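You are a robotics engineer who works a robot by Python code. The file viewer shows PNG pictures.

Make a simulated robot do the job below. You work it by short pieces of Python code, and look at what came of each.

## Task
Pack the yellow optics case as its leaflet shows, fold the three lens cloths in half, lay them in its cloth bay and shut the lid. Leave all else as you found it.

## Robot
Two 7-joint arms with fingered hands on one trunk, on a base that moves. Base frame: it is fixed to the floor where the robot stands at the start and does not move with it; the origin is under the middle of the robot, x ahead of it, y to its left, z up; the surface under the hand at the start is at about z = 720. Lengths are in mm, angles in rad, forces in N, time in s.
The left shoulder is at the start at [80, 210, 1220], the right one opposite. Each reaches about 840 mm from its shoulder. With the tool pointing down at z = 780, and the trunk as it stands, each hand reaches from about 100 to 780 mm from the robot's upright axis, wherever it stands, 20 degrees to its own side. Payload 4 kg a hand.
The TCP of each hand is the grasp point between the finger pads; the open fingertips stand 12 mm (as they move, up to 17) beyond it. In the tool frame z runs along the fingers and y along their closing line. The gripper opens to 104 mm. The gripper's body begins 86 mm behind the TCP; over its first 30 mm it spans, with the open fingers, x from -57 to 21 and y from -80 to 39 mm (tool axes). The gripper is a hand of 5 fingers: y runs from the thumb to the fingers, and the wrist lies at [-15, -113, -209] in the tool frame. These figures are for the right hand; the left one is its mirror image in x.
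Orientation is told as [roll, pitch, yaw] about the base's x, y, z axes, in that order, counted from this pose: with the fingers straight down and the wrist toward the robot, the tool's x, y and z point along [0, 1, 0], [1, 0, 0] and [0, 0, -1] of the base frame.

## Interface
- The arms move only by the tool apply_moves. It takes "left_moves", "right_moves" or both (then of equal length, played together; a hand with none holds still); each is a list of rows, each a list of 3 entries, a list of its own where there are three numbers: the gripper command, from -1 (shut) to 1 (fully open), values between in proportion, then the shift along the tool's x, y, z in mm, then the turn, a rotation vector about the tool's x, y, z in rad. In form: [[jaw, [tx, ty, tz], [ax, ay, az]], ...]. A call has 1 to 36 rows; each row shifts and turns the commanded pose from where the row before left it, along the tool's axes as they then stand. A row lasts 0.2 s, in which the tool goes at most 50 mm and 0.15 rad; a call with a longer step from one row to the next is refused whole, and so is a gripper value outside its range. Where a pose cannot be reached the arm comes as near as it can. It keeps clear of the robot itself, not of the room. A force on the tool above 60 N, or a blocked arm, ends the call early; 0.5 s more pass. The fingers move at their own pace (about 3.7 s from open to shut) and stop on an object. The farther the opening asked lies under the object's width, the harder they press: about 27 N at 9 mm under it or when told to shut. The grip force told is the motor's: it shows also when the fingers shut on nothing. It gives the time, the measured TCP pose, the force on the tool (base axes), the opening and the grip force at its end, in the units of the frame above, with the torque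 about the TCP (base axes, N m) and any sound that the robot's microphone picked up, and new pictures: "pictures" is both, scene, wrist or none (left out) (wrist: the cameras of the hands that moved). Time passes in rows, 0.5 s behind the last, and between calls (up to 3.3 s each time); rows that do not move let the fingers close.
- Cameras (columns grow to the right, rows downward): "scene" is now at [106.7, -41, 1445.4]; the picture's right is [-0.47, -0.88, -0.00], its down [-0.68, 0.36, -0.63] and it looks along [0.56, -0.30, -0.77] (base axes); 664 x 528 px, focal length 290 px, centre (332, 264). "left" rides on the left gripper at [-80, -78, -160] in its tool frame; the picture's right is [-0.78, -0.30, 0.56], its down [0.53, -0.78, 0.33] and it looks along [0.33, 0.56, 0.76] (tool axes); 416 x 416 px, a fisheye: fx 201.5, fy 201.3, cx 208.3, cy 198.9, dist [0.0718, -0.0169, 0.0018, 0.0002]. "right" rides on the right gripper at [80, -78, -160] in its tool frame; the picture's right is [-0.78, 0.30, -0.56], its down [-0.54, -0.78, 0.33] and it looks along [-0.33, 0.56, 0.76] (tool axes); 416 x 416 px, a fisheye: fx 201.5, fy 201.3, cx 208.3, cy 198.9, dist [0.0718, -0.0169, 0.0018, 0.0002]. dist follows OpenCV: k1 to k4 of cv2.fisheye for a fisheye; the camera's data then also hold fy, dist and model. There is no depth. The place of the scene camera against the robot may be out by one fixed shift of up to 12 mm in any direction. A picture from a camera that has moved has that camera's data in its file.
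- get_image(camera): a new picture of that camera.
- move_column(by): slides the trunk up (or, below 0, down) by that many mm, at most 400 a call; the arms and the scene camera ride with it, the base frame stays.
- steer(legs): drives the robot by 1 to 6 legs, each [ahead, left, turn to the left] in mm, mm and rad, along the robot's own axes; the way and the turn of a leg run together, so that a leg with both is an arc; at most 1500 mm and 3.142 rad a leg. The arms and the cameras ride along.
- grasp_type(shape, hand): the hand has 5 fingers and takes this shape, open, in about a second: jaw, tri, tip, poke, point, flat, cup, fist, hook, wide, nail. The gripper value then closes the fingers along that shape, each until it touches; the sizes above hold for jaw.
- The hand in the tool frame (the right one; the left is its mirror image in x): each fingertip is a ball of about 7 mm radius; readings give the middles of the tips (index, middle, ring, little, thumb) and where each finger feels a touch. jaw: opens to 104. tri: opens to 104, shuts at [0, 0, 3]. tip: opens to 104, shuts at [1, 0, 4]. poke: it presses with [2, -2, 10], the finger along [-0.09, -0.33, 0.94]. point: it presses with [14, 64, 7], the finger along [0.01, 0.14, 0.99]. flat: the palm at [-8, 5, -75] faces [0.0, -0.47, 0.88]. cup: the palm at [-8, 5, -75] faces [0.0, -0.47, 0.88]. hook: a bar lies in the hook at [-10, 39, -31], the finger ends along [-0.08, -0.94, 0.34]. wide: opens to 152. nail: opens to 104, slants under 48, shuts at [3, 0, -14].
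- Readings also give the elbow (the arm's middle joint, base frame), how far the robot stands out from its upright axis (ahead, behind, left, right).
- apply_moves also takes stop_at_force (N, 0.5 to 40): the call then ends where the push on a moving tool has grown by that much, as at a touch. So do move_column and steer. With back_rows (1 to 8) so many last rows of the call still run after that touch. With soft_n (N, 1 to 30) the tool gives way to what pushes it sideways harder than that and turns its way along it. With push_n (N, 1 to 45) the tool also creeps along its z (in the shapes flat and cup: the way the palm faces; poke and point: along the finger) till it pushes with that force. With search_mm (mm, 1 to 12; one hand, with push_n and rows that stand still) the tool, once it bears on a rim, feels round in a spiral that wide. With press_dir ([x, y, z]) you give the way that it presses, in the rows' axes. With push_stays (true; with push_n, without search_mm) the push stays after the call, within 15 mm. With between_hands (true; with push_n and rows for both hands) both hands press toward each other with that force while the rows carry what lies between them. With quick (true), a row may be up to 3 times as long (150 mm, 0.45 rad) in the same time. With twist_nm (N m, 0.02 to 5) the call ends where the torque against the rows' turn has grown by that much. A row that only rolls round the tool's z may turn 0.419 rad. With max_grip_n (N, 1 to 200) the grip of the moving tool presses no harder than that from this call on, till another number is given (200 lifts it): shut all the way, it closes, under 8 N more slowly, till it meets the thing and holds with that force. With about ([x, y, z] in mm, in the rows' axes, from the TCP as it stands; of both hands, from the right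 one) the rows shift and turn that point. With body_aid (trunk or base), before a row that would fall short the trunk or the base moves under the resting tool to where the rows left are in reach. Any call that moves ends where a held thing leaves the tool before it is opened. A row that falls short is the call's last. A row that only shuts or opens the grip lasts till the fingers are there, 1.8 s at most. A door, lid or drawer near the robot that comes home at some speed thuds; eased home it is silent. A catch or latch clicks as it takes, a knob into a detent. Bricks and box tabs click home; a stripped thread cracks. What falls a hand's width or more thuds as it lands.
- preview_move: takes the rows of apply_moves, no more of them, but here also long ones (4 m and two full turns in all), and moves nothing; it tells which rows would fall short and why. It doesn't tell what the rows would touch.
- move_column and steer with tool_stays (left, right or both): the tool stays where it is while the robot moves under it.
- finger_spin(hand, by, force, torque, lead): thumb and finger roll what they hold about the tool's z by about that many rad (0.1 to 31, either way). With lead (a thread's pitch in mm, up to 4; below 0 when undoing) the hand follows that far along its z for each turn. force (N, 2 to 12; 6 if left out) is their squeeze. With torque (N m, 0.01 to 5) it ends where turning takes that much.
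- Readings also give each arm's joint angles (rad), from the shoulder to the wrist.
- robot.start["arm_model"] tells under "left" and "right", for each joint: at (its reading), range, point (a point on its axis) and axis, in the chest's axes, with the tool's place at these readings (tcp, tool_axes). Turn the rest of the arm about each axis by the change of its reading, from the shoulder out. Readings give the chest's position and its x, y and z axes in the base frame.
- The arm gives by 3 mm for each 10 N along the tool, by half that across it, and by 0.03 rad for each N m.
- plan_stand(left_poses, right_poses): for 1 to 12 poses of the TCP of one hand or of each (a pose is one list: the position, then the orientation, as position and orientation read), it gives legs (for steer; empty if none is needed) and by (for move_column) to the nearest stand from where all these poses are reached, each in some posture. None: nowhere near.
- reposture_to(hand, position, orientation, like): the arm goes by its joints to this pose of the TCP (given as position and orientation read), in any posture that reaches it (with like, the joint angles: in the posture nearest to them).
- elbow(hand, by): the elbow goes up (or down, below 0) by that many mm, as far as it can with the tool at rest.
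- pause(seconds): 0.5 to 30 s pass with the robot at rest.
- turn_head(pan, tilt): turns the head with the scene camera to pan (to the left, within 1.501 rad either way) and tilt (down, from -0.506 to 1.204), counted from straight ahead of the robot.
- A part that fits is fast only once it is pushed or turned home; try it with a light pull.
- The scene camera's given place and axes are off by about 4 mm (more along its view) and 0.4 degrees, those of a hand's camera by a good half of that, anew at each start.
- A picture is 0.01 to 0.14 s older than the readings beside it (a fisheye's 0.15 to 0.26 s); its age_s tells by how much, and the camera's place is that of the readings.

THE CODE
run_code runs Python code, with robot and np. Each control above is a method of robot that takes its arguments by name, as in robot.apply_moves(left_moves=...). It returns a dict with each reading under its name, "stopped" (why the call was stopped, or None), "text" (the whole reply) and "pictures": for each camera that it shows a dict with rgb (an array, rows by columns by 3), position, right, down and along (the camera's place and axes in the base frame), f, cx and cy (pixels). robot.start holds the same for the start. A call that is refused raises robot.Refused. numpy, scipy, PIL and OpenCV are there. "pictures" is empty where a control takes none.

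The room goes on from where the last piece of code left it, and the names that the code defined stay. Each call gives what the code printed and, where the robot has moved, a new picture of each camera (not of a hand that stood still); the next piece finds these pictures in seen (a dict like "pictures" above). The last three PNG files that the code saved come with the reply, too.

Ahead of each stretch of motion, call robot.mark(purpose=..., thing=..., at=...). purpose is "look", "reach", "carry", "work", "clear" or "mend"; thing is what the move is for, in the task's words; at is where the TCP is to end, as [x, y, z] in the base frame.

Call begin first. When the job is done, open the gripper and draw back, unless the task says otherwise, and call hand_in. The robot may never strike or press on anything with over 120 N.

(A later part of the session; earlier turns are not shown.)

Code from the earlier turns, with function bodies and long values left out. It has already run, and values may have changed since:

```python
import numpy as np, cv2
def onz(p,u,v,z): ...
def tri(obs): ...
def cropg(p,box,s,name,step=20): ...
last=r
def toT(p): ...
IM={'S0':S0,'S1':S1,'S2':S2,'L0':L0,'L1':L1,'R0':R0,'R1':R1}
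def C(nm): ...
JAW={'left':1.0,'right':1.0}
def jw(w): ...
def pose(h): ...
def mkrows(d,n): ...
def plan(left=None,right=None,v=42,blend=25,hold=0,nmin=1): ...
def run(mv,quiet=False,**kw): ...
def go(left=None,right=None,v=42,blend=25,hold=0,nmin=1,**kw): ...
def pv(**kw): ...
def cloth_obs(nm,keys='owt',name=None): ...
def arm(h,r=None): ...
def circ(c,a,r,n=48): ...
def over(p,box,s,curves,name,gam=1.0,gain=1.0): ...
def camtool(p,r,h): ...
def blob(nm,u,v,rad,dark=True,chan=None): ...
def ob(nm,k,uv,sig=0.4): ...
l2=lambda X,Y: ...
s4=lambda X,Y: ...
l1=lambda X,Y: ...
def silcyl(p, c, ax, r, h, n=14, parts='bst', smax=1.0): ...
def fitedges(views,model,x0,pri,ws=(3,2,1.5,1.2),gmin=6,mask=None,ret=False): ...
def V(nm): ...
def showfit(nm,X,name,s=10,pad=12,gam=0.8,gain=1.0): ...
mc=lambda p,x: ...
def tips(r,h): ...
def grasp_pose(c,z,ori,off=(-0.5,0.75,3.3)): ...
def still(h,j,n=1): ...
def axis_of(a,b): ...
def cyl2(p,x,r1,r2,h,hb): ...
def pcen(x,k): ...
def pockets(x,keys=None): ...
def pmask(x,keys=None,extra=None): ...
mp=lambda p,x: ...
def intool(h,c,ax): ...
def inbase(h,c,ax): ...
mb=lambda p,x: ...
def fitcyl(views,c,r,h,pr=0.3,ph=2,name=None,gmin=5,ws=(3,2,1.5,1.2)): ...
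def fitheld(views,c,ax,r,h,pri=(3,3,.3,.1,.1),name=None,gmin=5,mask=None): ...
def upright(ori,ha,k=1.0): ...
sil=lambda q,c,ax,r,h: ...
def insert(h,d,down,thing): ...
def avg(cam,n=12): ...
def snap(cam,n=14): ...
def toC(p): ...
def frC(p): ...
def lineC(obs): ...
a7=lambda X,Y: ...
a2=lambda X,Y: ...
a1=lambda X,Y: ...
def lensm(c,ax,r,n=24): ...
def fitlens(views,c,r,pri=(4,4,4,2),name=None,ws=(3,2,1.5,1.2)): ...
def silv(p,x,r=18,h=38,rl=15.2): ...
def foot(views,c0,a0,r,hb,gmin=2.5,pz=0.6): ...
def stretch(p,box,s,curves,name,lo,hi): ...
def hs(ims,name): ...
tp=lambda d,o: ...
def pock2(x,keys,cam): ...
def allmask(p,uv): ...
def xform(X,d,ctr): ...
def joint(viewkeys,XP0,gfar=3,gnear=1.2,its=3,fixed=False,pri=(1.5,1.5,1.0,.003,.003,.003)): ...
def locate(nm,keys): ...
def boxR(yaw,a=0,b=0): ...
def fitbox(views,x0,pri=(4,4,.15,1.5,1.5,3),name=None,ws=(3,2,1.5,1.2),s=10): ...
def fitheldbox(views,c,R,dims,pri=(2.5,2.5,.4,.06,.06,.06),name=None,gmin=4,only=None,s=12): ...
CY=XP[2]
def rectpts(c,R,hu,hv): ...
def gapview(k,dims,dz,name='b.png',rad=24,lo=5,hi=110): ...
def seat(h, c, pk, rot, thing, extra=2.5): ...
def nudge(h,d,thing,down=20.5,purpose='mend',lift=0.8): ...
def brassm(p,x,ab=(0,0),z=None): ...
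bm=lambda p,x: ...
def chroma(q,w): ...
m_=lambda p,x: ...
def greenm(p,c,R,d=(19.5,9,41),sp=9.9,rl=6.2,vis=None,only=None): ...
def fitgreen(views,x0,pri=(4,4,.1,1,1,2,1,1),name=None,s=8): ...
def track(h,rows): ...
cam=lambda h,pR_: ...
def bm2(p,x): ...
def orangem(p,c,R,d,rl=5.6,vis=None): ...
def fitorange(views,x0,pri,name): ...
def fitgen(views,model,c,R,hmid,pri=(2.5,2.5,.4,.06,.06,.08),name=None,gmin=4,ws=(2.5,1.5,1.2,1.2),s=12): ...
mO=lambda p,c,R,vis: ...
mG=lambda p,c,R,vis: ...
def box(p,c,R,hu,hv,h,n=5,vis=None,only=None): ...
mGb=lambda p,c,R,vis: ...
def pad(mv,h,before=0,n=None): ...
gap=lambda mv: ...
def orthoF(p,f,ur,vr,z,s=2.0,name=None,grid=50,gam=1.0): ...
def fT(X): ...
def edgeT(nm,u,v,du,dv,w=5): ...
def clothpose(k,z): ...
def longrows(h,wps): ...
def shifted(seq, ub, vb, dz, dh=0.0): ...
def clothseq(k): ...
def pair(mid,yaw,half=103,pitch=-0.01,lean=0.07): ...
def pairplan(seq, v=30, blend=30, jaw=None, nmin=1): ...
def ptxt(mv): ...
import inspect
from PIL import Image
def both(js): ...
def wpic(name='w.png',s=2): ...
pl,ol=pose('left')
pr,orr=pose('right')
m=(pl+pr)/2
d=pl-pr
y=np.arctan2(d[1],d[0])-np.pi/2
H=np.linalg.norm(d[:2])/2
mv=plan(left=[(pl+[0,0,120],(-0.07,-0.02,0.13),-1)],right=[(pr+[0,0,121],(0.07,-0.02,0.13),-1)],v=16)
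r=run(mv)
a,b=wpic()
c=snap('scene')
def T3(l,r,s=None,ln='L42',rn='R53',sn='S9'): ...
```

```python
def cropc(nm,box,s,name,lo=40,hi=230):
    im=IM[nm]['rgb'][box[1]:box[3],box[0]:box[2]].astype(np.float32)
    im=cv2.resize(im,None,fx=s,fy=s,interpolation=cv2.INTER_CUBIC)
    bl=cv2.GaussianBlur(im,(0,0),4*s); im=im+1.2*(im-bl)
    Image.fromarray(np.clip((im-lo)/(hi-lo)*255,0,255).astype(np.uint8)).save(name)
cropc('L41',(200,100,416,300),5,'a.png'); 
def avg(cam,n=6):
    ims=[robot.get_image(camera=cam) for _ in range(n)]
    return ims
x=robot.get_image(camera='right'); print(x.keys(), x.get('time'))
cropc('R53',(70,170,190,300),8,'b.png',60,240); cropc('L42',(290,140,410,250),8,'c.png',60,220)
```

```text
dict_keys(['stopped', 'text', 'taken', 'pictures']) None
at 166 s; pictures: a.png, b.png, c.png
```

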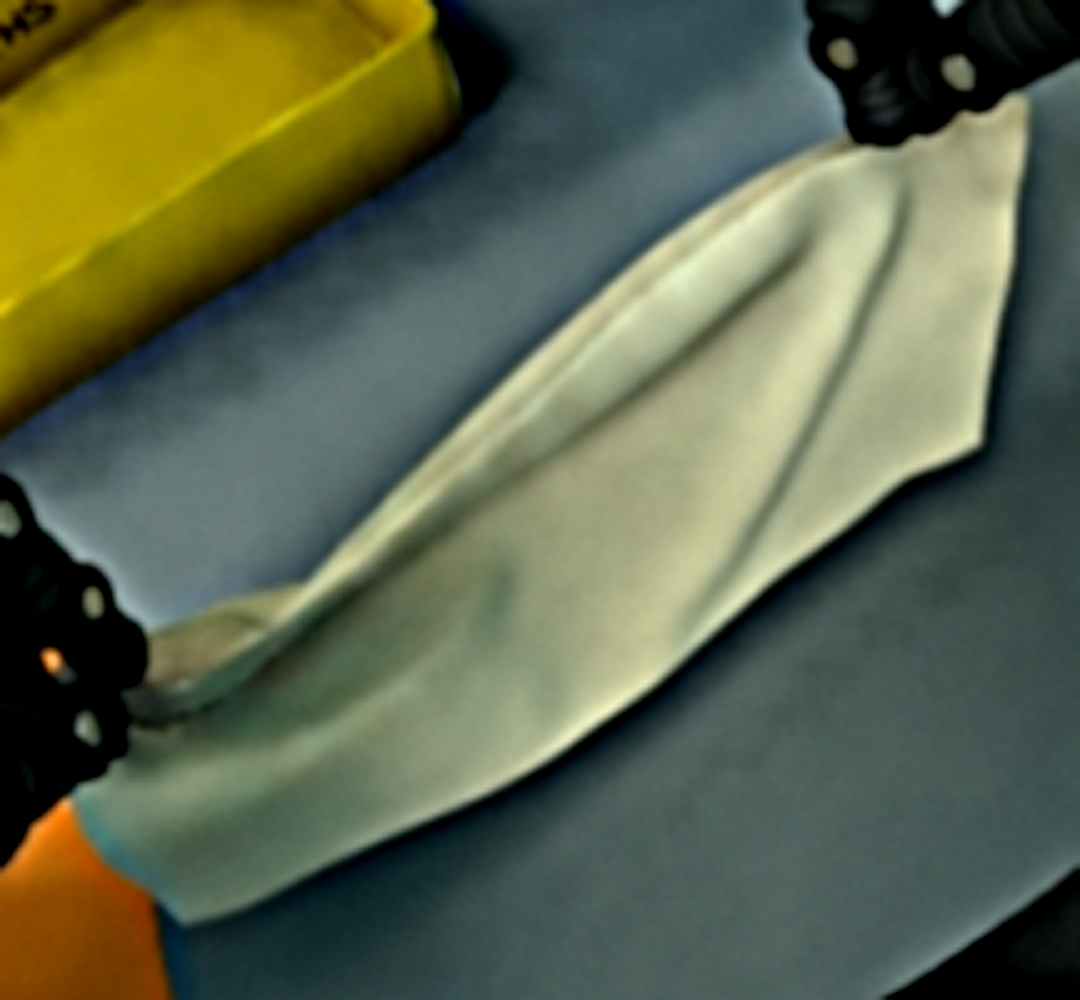

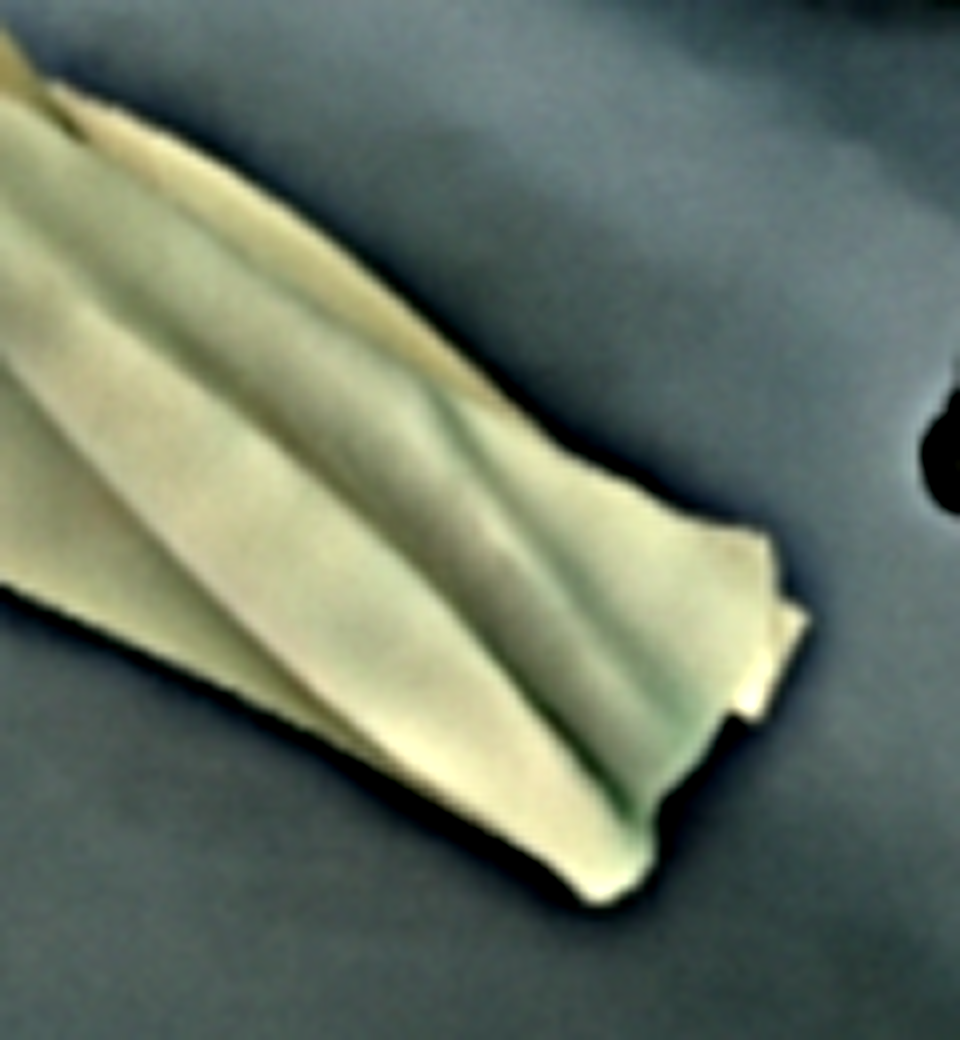

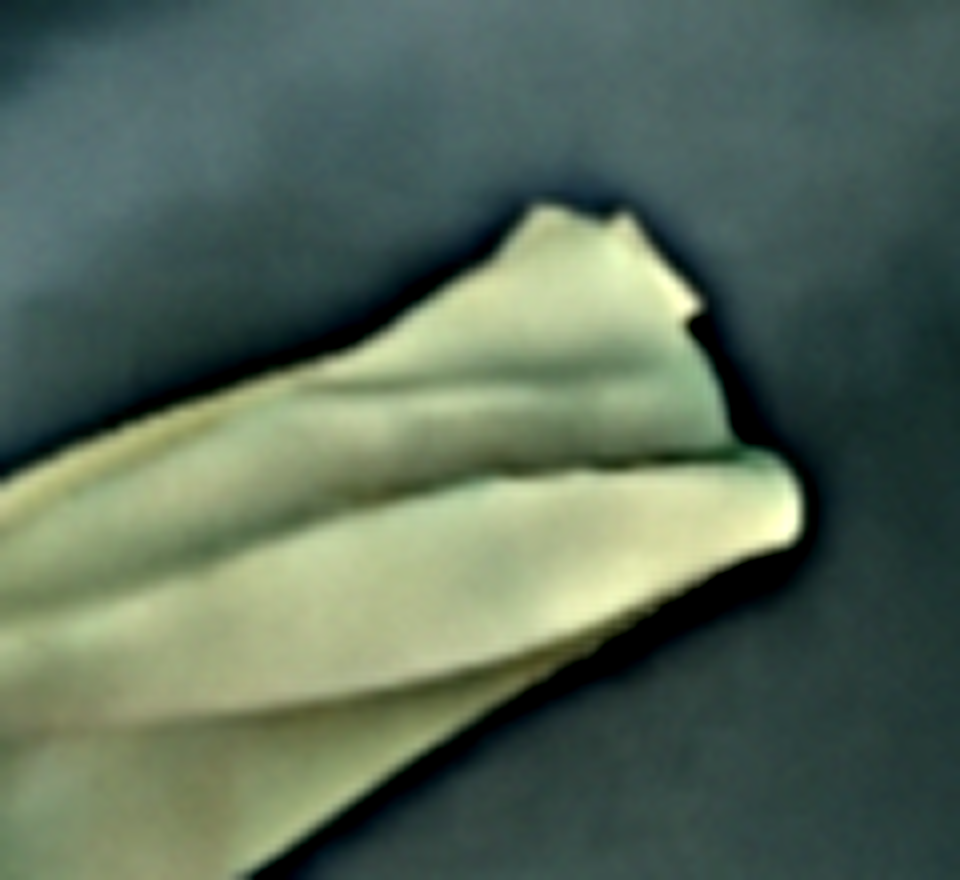

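```python
JAW['right']=-1; JAW['left']=-1
tgt=fT([347,-596,790])
mv=plan(right=[(tgt,(0.08,-0.03,0.16),jw(28))],v=14)
for row in mv['right_moves']: row[0]=jw(28)
print(len(mv['right_moves']), ptxt(mv))
```

```text
8 every row is in reach
at 166 s; pictures: scene
```

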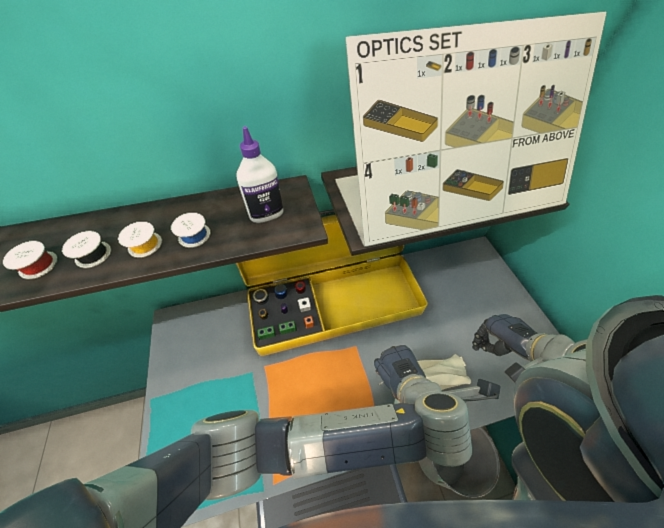

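```python
tgt=fT([347,-612,785])
mv=plan(right=[(tgt,(0.08,-0.03,0.12),jw(28))],v=16)
for row in mv['right_moves']: row[0]=jw(28)
mv2=dict(mv); mv2['left_moves']=[[-1,[0,0,0],[0,0,0]]]*len(mv['right_moves']); print(gap(mv2))
robot.mark(purpose='mend',thing='white lens cloth (slipped end)',at=[float(x) for x in tgt])
r=run(mv,max_grip_n=10)
print(r['right_fingertips'],r['left_fingertips'])
a,b=wpic(); print(a,b)
cropc(b,(90,130,270,310),6,'a.png',60,240)
```

```text
64.4844063003877
t 167.6 stopped: None
  right [ 417.8 -565.6  784. ] [0.084, -0.038, 0.121] F [0.1, -1.5, -0.2] w 28.6 gf 0.0 elb [112.0, -380.0, 1025.0]
  >> ["right joints allow a turn about the tool's z of: [0.175, -3.316]"]
[[8.2, 21.6, 4.3], [-9.0, 22.2, 4.2], [-25.4, -7.0, -54.6], [-36.8, -8.3, -62.0], [-0.9, -22.7, 3.2]] [[-8.7, -0.6, 3.0], [9.4, -4.7, 1.8], [24.9, -3.8, -65.9], [37.1, -6.5, -69.7], [0.1, -9.9, 2.1]]
Traceback (most recent call last):
  File "code112", line 8, in <module>
    a,b=wpic(); print(a,b)
        ~~~~^^
  File "code101", line 5, in wpic
    a=snap('left');b=snap('right'); Image.fromarray(np.hstack([IM[a]['rgb'],IM[b]['rgb']])).resize((832*s,416*s),Image.LANCZOS).save(name); return a,b
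                                                               ~~~~~^^^^^^^
TypeError: list indices must be integers or slices, not str
at 168 s; pictures: scene, right
```

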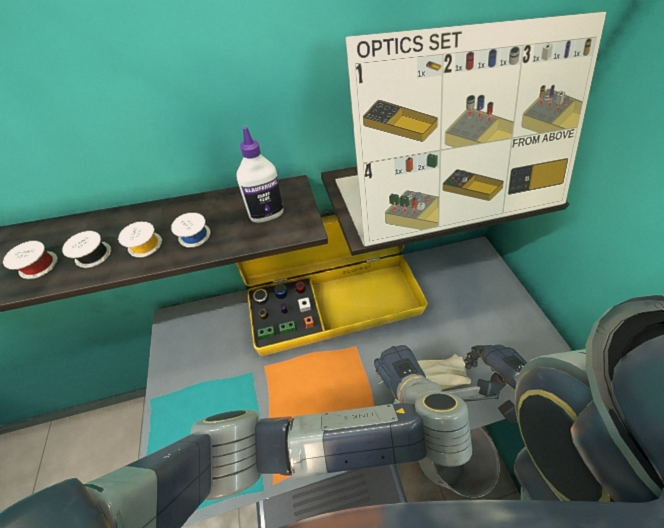

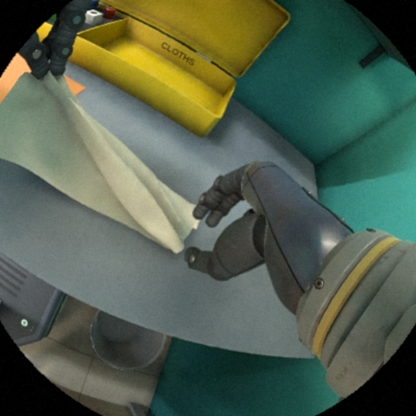

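```python
def avg(cam,n=14):
    ps=[robot.get_image(camera=cam)['pictures'][cam] for _ in range(n)]
    p=dict(ps[-1]); p['rgb']=np.clip(np.mean([q['rgb'].astype(np.float32) for q in ps],0)+0.5,0,255).astype(np.uint8)
    for k in ('position','right','down','along'): p[k]=np.mean([np.array(q[k],float) for q in ps],0)
    return p
del IM['L43'],IM['R54']
a,b=wpic(); print(a,b)
cropc(b,(60,110,240,290),6,'a.png',60,240)
orthoF(b,fT,(300,440),(-660,-460),738,5,'b.png',grid=20); orthoF('R53',fT,(300,440),(-660,-460),738,5,'c.png',grid=20)
```

```text
L43 R54
at 168 s; pictures: a.png, b.png, c.png
```

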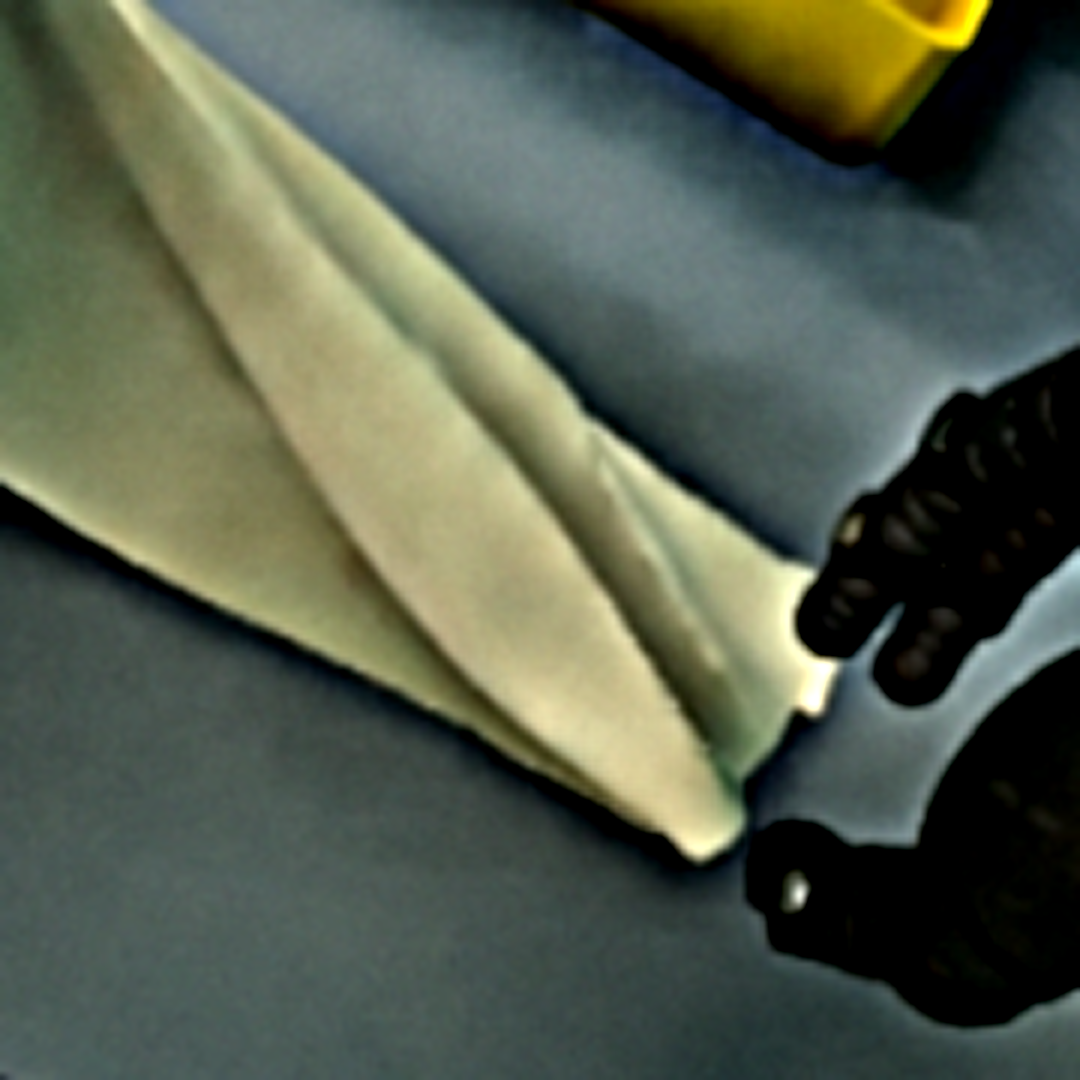

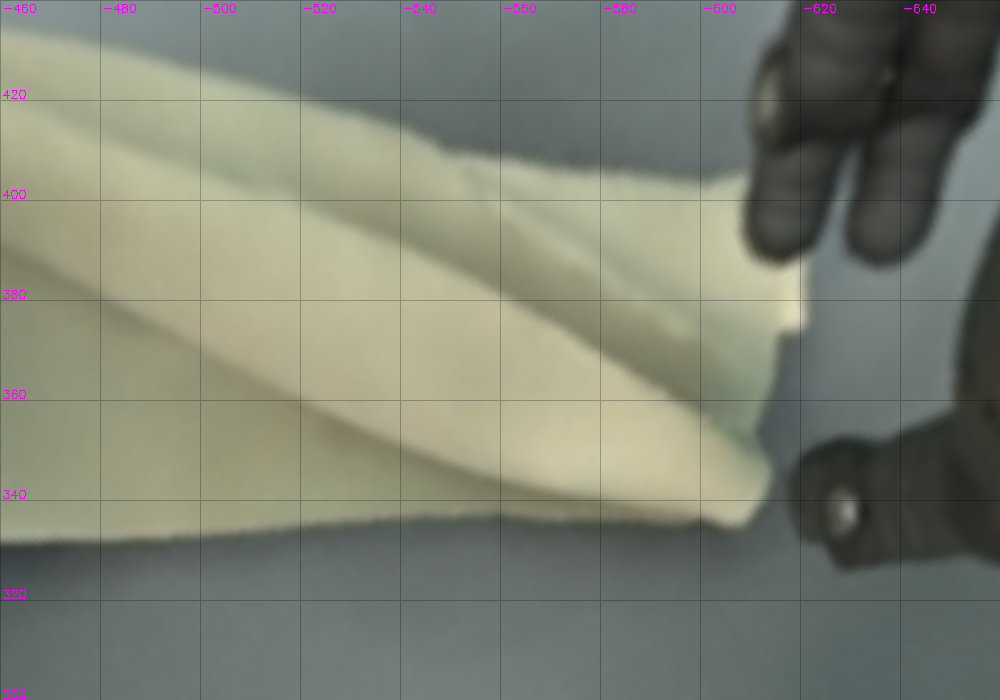

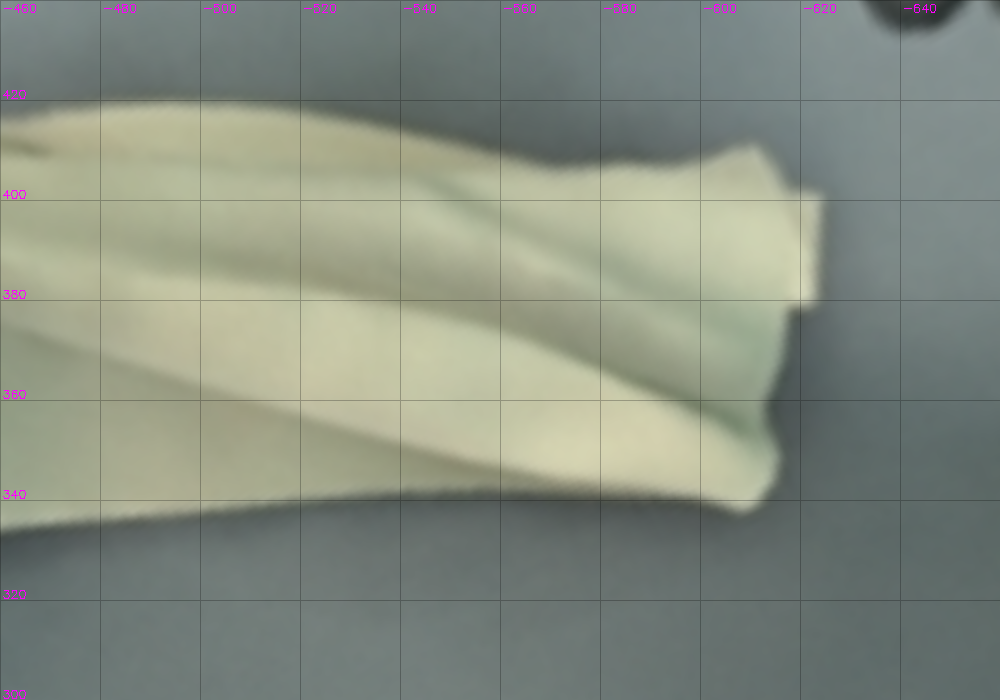

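```python
print(last['right_joint angles'])
tgt=fT([348,-595,738.5]); mid=fT([348,-598,765]); ori=(0.08,-0.07,0.06)
mv=plan(right=[(mid,ori,jw(28)),(tgt,ori,jw(28))],v=11,blend=10)
mv2=dict(mv); mv2['left_moves']=[[-1,[0,0,0],[0,0,0]]]*len(mv['right_moves']); print(gap(mv2),len(mv['right_moves']),ptxt(mv))
robot.mark(purpose='mend',thing='white lens cloth (slipped end)',at=[float(x) for x in tgt])
r=run(mv)
print(toT(pose('right')[0]),last['right_joint angles'])
a,b=wpic(); print(a,b)
cropc(b,(110,150,270,310),6,'a.png',20,240)
```

```text
[0.105, -0.515, 0.916, 1.7, 1.091, -1.152, -1.22]
94.58193976708378 7 every row is in reach
t 169.4 stopped: None
  right [ 416.  -550.2  738.4] [0.08, -0.065, 0.057] F [0.7, -0.5, 1.0] w 28.6 gf 0.1 elb [109.0, -366.0, 1028.0]
  >> ["right joints allow a turn about the tool's z of: [0.175, -3.84]"]
[ 347.74 -595.7   738.4 ] [0.204, -0.527, 0.757, 1.58, 1.15, -0.97, -1.321]
L44 R55
at 170 s; pictures: scene, right, w.png, a.png
```

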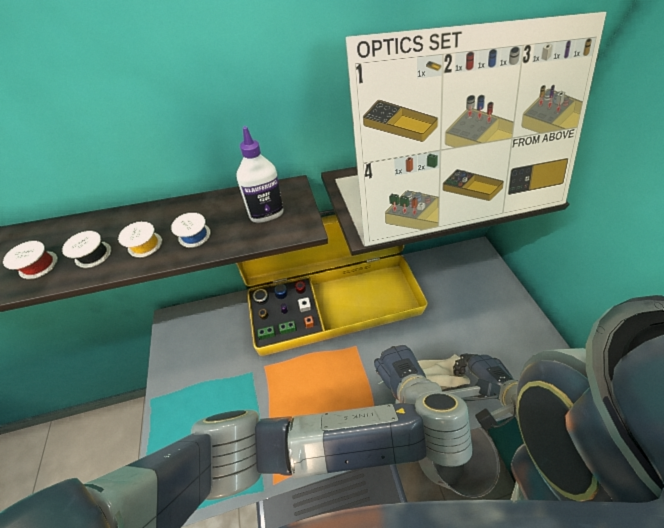

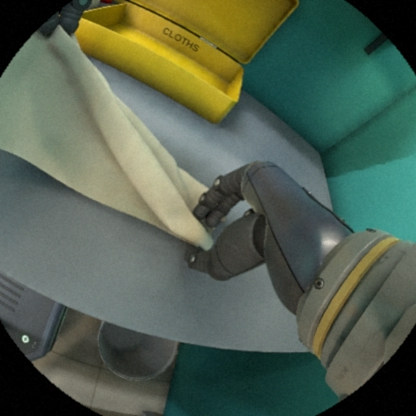

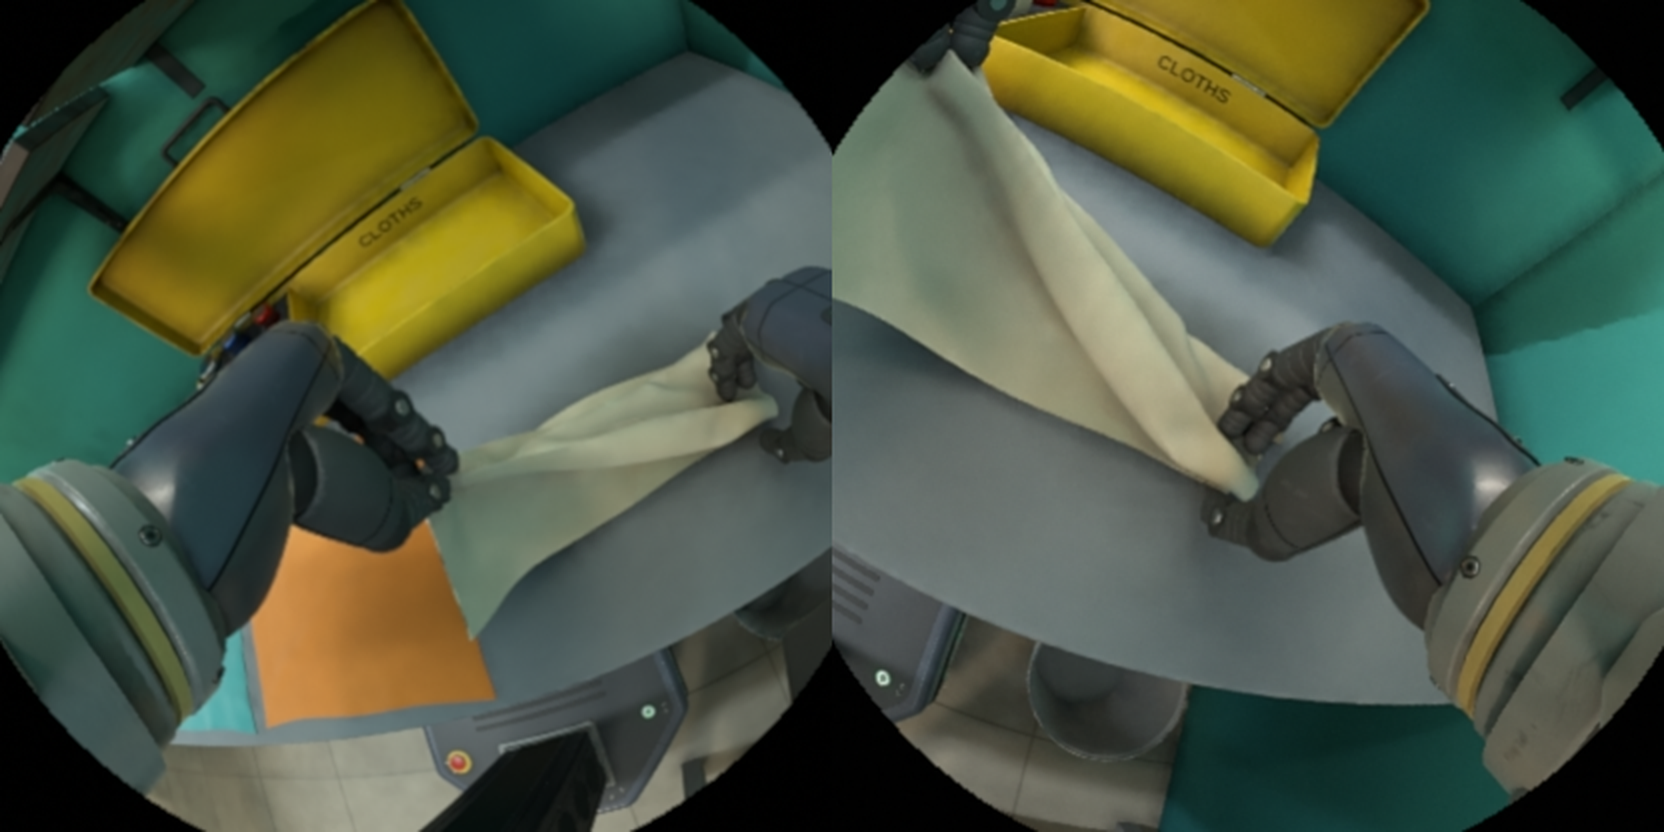

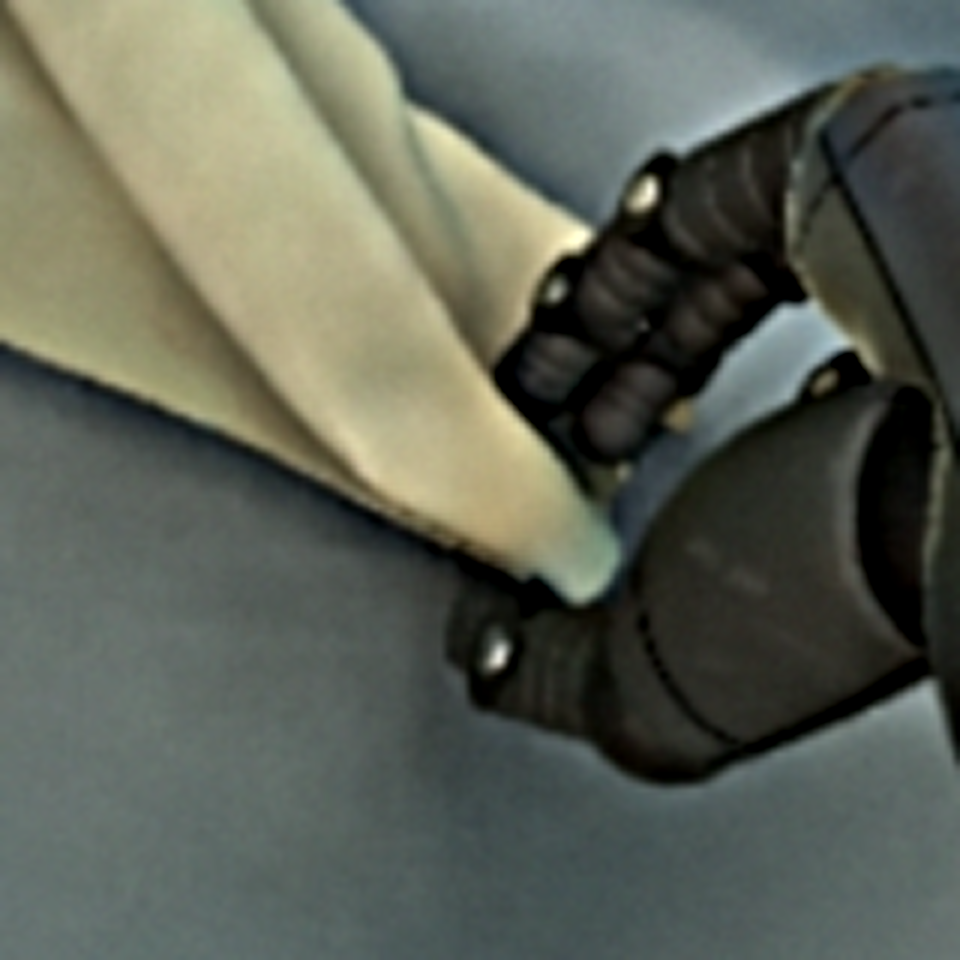

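```python
r=run(still('right',-1,1),max_grip_n=10)
print(r['right_fingertips'])
print([l for l in r['text'].split('\n') if l.startswith('right')])
a,b=wpic(); print(a,b)
cropc(b,(110,150,270,310),6,'a.png',20,240)
```

```text
t 172.0 stopped: None
  right [ 416.1 -550.1  738.8] [0.08, -0.066, 0.057] F [0.9, 0.3, 1.1] w 0.0 gf 9.7 elb [109.0, -366.0, 1028.0]
  >> ["right joints allow a turn about the tool's z of: [0.175, -3.84]"]
[[8.5, 2.9, 4.0], [-6.5, 2.6, 6.4], [-25.0, -7.3, -60.6], [-36.2, -7.0, -65.6], [1.2, -8.7, 4.1]]
['right_position: [416.1, -550.1, 738.8]', 'right_orientation: [0.08, -0.066, 0.057]', 'right_ft_force: [0.9, 0.3, 1.1]', 'right_mean force: [0.94, 0.0, 0.91]', 'right_moment: [0.05, 0.03, 0.04]', 'right_grip_width: 0.0', 'right_finger_force: 9.7', 'right_shape: tri', 'right_fingertips: [[8.5, 2.9, 4.0], [-6.5, 2.6, 6.4], [-25.0, -7.3, -60.6], [-36.2, -7.0, -65.6], [1.2, -8.7, 4.1]]', 'right_joint angles: [0.204, -0.527, 0.757, 1.581, 1.15, -0.97, -1.319]', 'right_elbow: [109.0, -366.0, 1028.0]', "right joints allow a turn about the tool's z of: [0.175, -3.84]"]
L45 R56
at 172 s; pictures: scene, right, w.png, a.png
```

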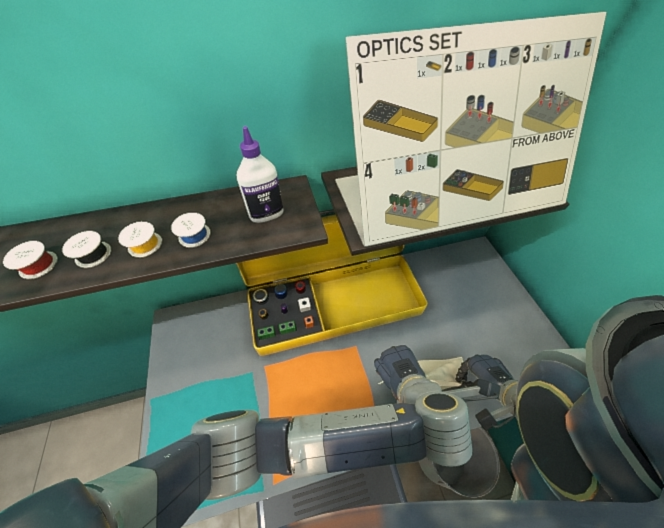

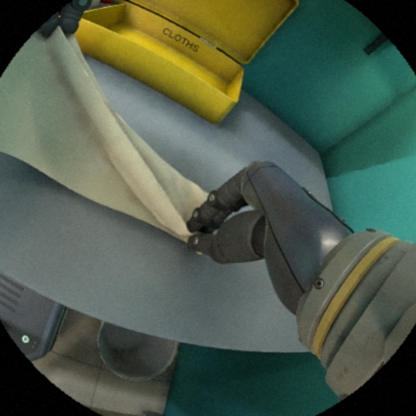

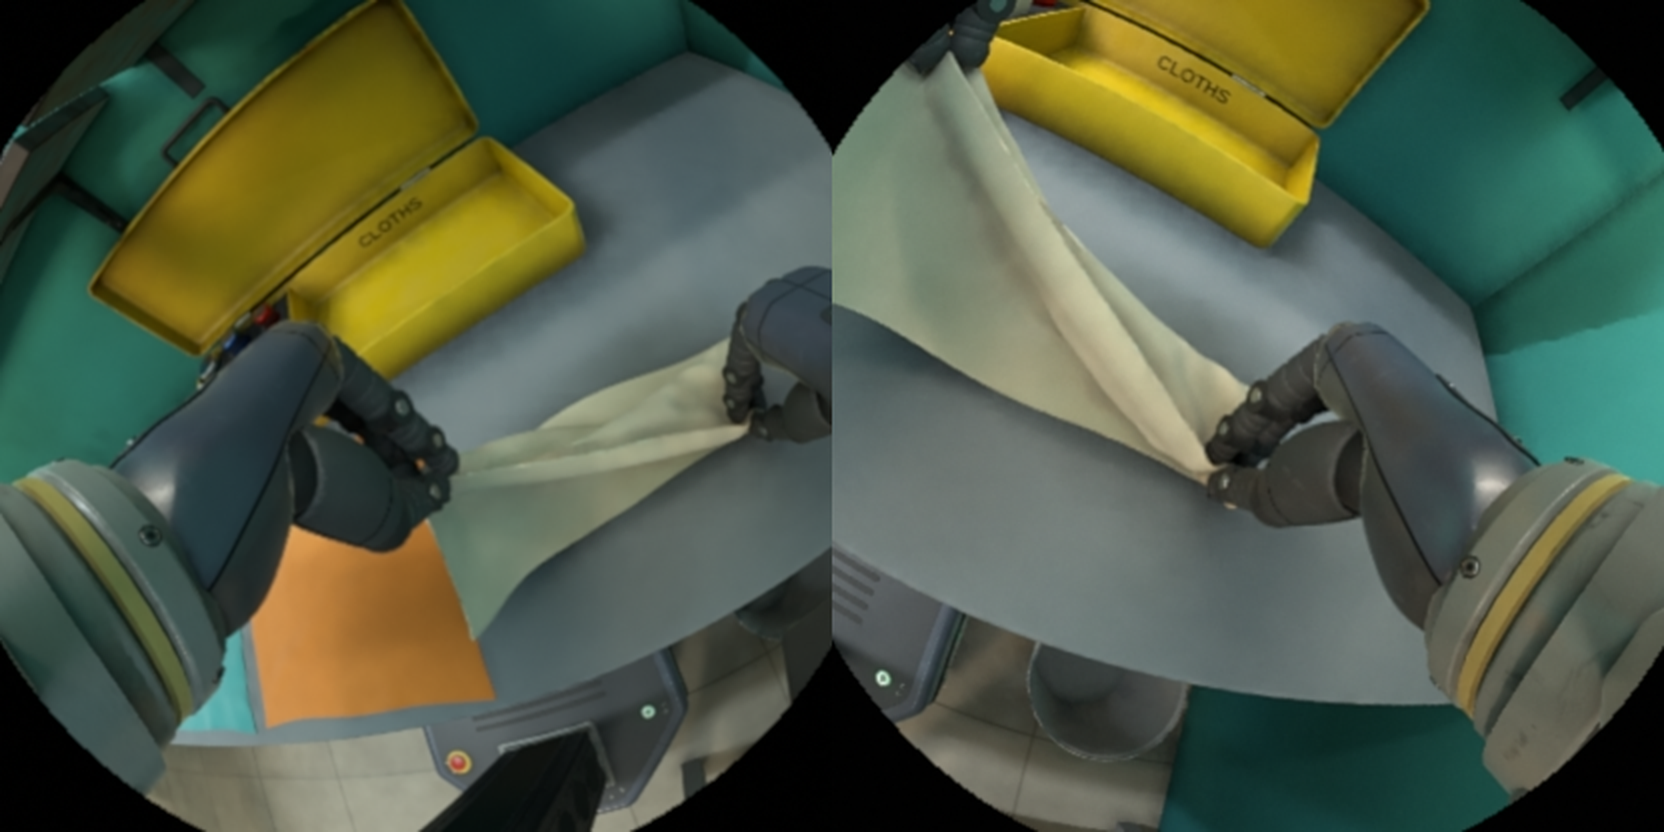

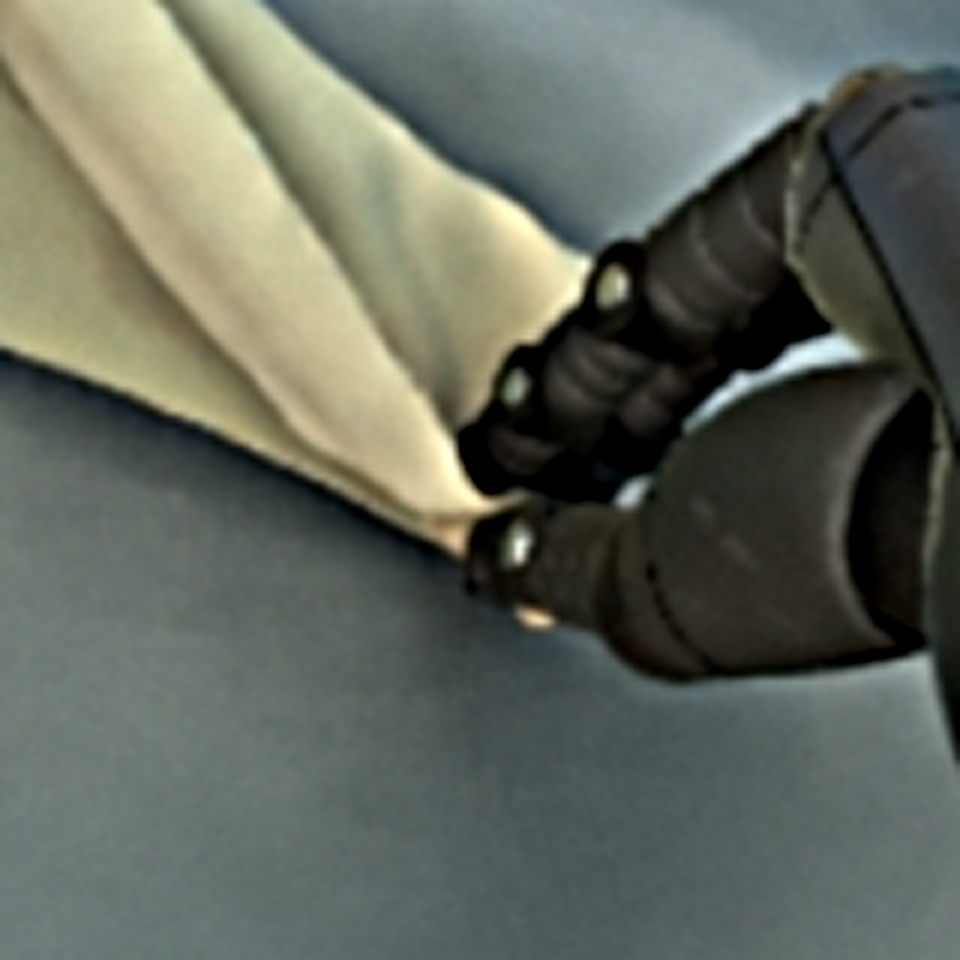

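```python
pl,ol=pose('left'); print(toT(pl))
tgt=fT([380,-617,848])
mv=plan(right=[(tgt,(0.09,-0.03,0.13),-1)],v=14)
mv2=dict(mv); mv2['left_moves']=[[-1,[0,0,0],[0,0,0]]]*len(mv['right_moves']); print(gap(mv2),len(mv['right_moves']),ptxt(mv))
robot.mark(purpose='work',thing='white lens cloth (fold in half)',at=[float(x) for x in tgt])
r=run(mv)
print(r['right_fingertips'],r['left_fingertips'],last['right_joint angles'])
```

```text
[ 377.63 -416.48  847.1 ]
63.77846876599019 11 every row is in reach
t 175.0 stopped: None
  right [ 450.7 -566.8  847.5] [0.089, -0.031, 0.131] F [-0.7, 0.0, -1.7] w 0.0 gf 10.4 elb [139.0, -391.0, 1010.0]
  >> ["right joints allow a turn about the tool's z of: [0.524, -3.142]"]
[[8.5, 2.9, 4.0], [-6.5, 2.6, 6.4], [-24.8, -3.8, -66.7], [-37.1, -4.4, -70.0], [1.2, -8.7, 4.1]] [[-8.7, -0.6, 3.0], [9.4, -4.7, 1.8], [24.9, -3.8, -65.9], [37.1, -6.5, -69.7], [0.1, -9.9, 2.1]] [0.007, -0.417, 1.056, 1.868, 0.981, -1.353, -1.023]
at 175 s; pictures: scene, right
```

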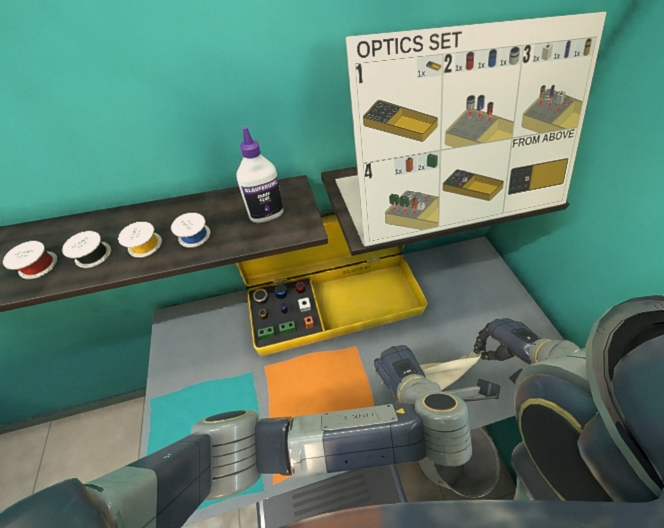

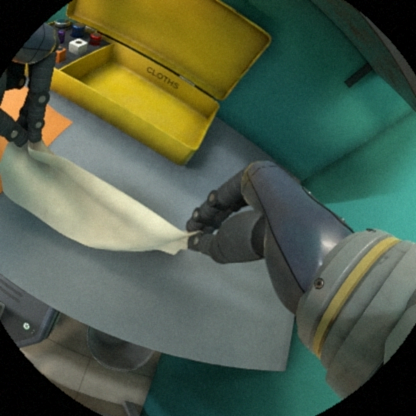

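```python
a,b=wpic(); c=snap('scene'); print(a,b,c)
cropc(a,(190,90,416,316),4.5,'a.png',20,240);cropc(b,(0,100,226,326),4.5,'b.png',20,240);cropg(IM[c],(370,310,510,410),7,'c.png')
```

```text
L46 R57 S10
at 176 s; pictures: a.png, b.png, c.png
```

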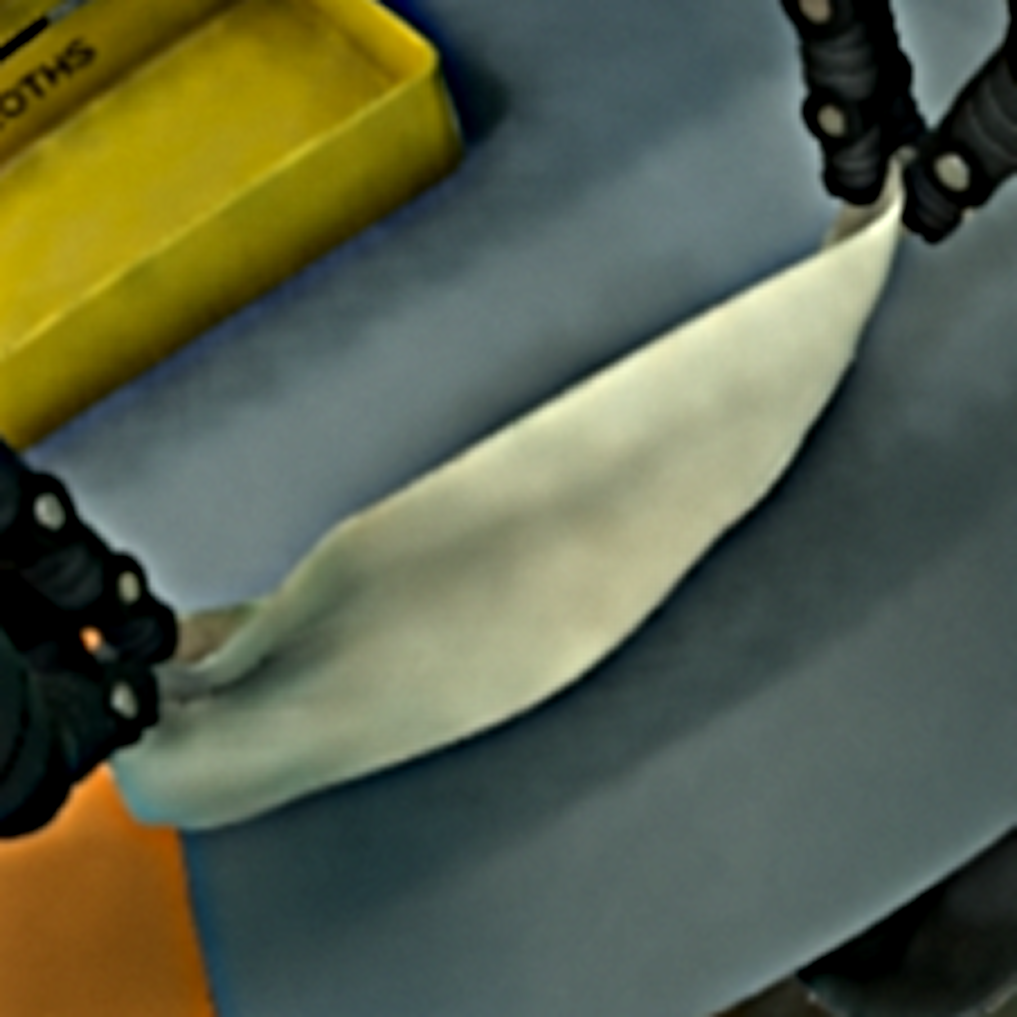

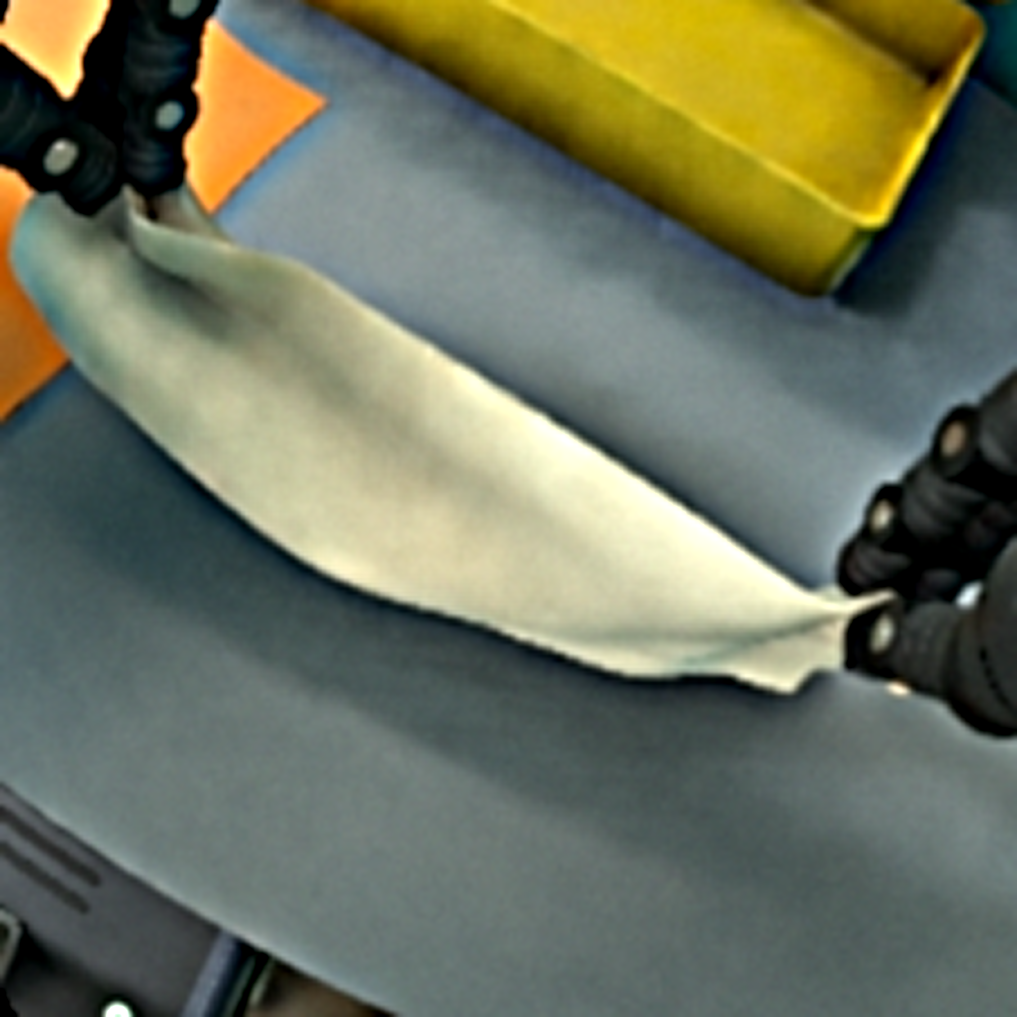

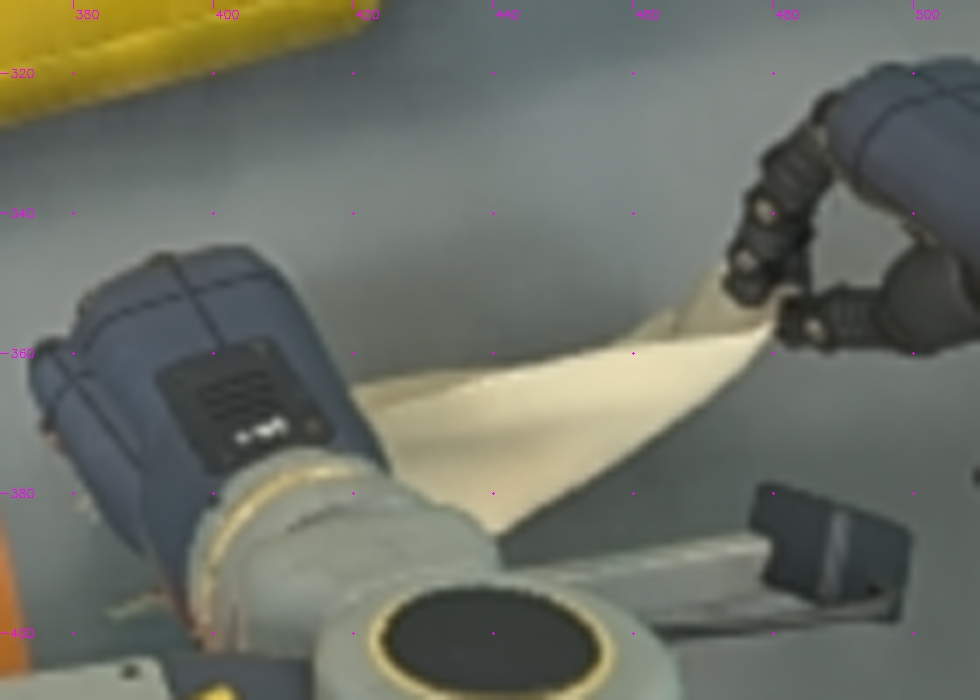

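```python
m0=(pose('left')[0]+pose('right')[0])/2
b=frC([-58,-237,897]); w1=0.55*m0+0.45*b; w1[2]=900
kw=dict(half=103.5,pitch=-0.1,lean=0.07)
mv=pairplan([(w1,CY,dict(half=103.5,pitch=-0.06,lean=0.075)),(b,CY,kw)],v=20,blend=40,jaw=[-1,-1])
print(len(mv['left_moves']),gap(mv),ptxt(mv),toT(b))
d=[np.linalg.norm(a_[0]-b_[0]) for a_,b_ in zip(track('left',mv['left_moves']),track('right',mv['right_moves']))]; print(np.round(d,1))
```

```text
14 65.817746146993 every row is in reach [ 576.57 -433.11  897.  ]
[200.4 201.2 202.4 203.5 204.7 205.7 206.4 206.7 206.8 206.9 206.9 207.  207.  207. ]
at 176 s; pictures: scene
```

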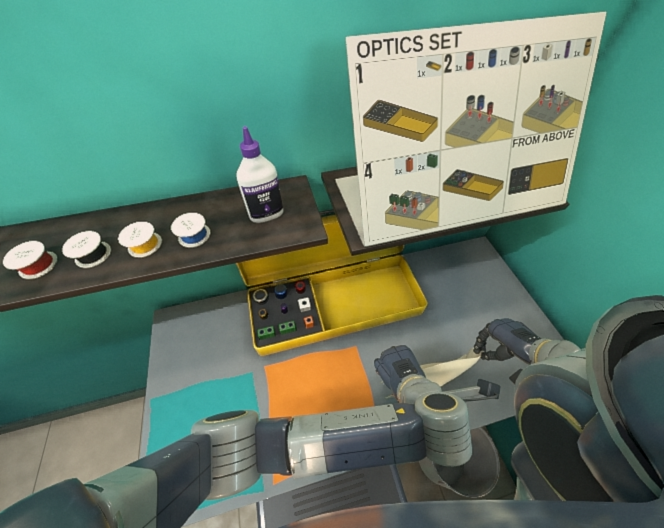

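```python
robot.mark(purpose='carry',thing='white lens cloth',at=[float(x) for x in pair(b,CY,**kw)[1][0]])
r=run(mv)
a,b_=wpic(); print(a,b_,last['right_joint angles'])
```

```text
t 179.6 stopped: None
  left [ 611.  -259.   898.3] [-0.065, -0.108, 0.131] F [-1.0, 0.8, 0.1] w 0.0 gf 26.6 elb [335.0, 5.0, 1003.0]
  right [ 637.7 -463.4  897.4] [0.07, -0.101, 0.14] F [-1.1, -0.8, -0.2] w 0.0 gf 9.9 elb [261.0, -381.0, 980.0]
  >> ["left joints allow a turn about the tool's z of: [3.84, -2.094]", "right joints allow a turn about the tool's z of: [2.443, -1.222]"]
L47 R58 [-0.251, 0.03, 0.846, 1.873, 0.452, -1.306, -0.588]
at 182 s; pictures: scene, right, left, w.png
```

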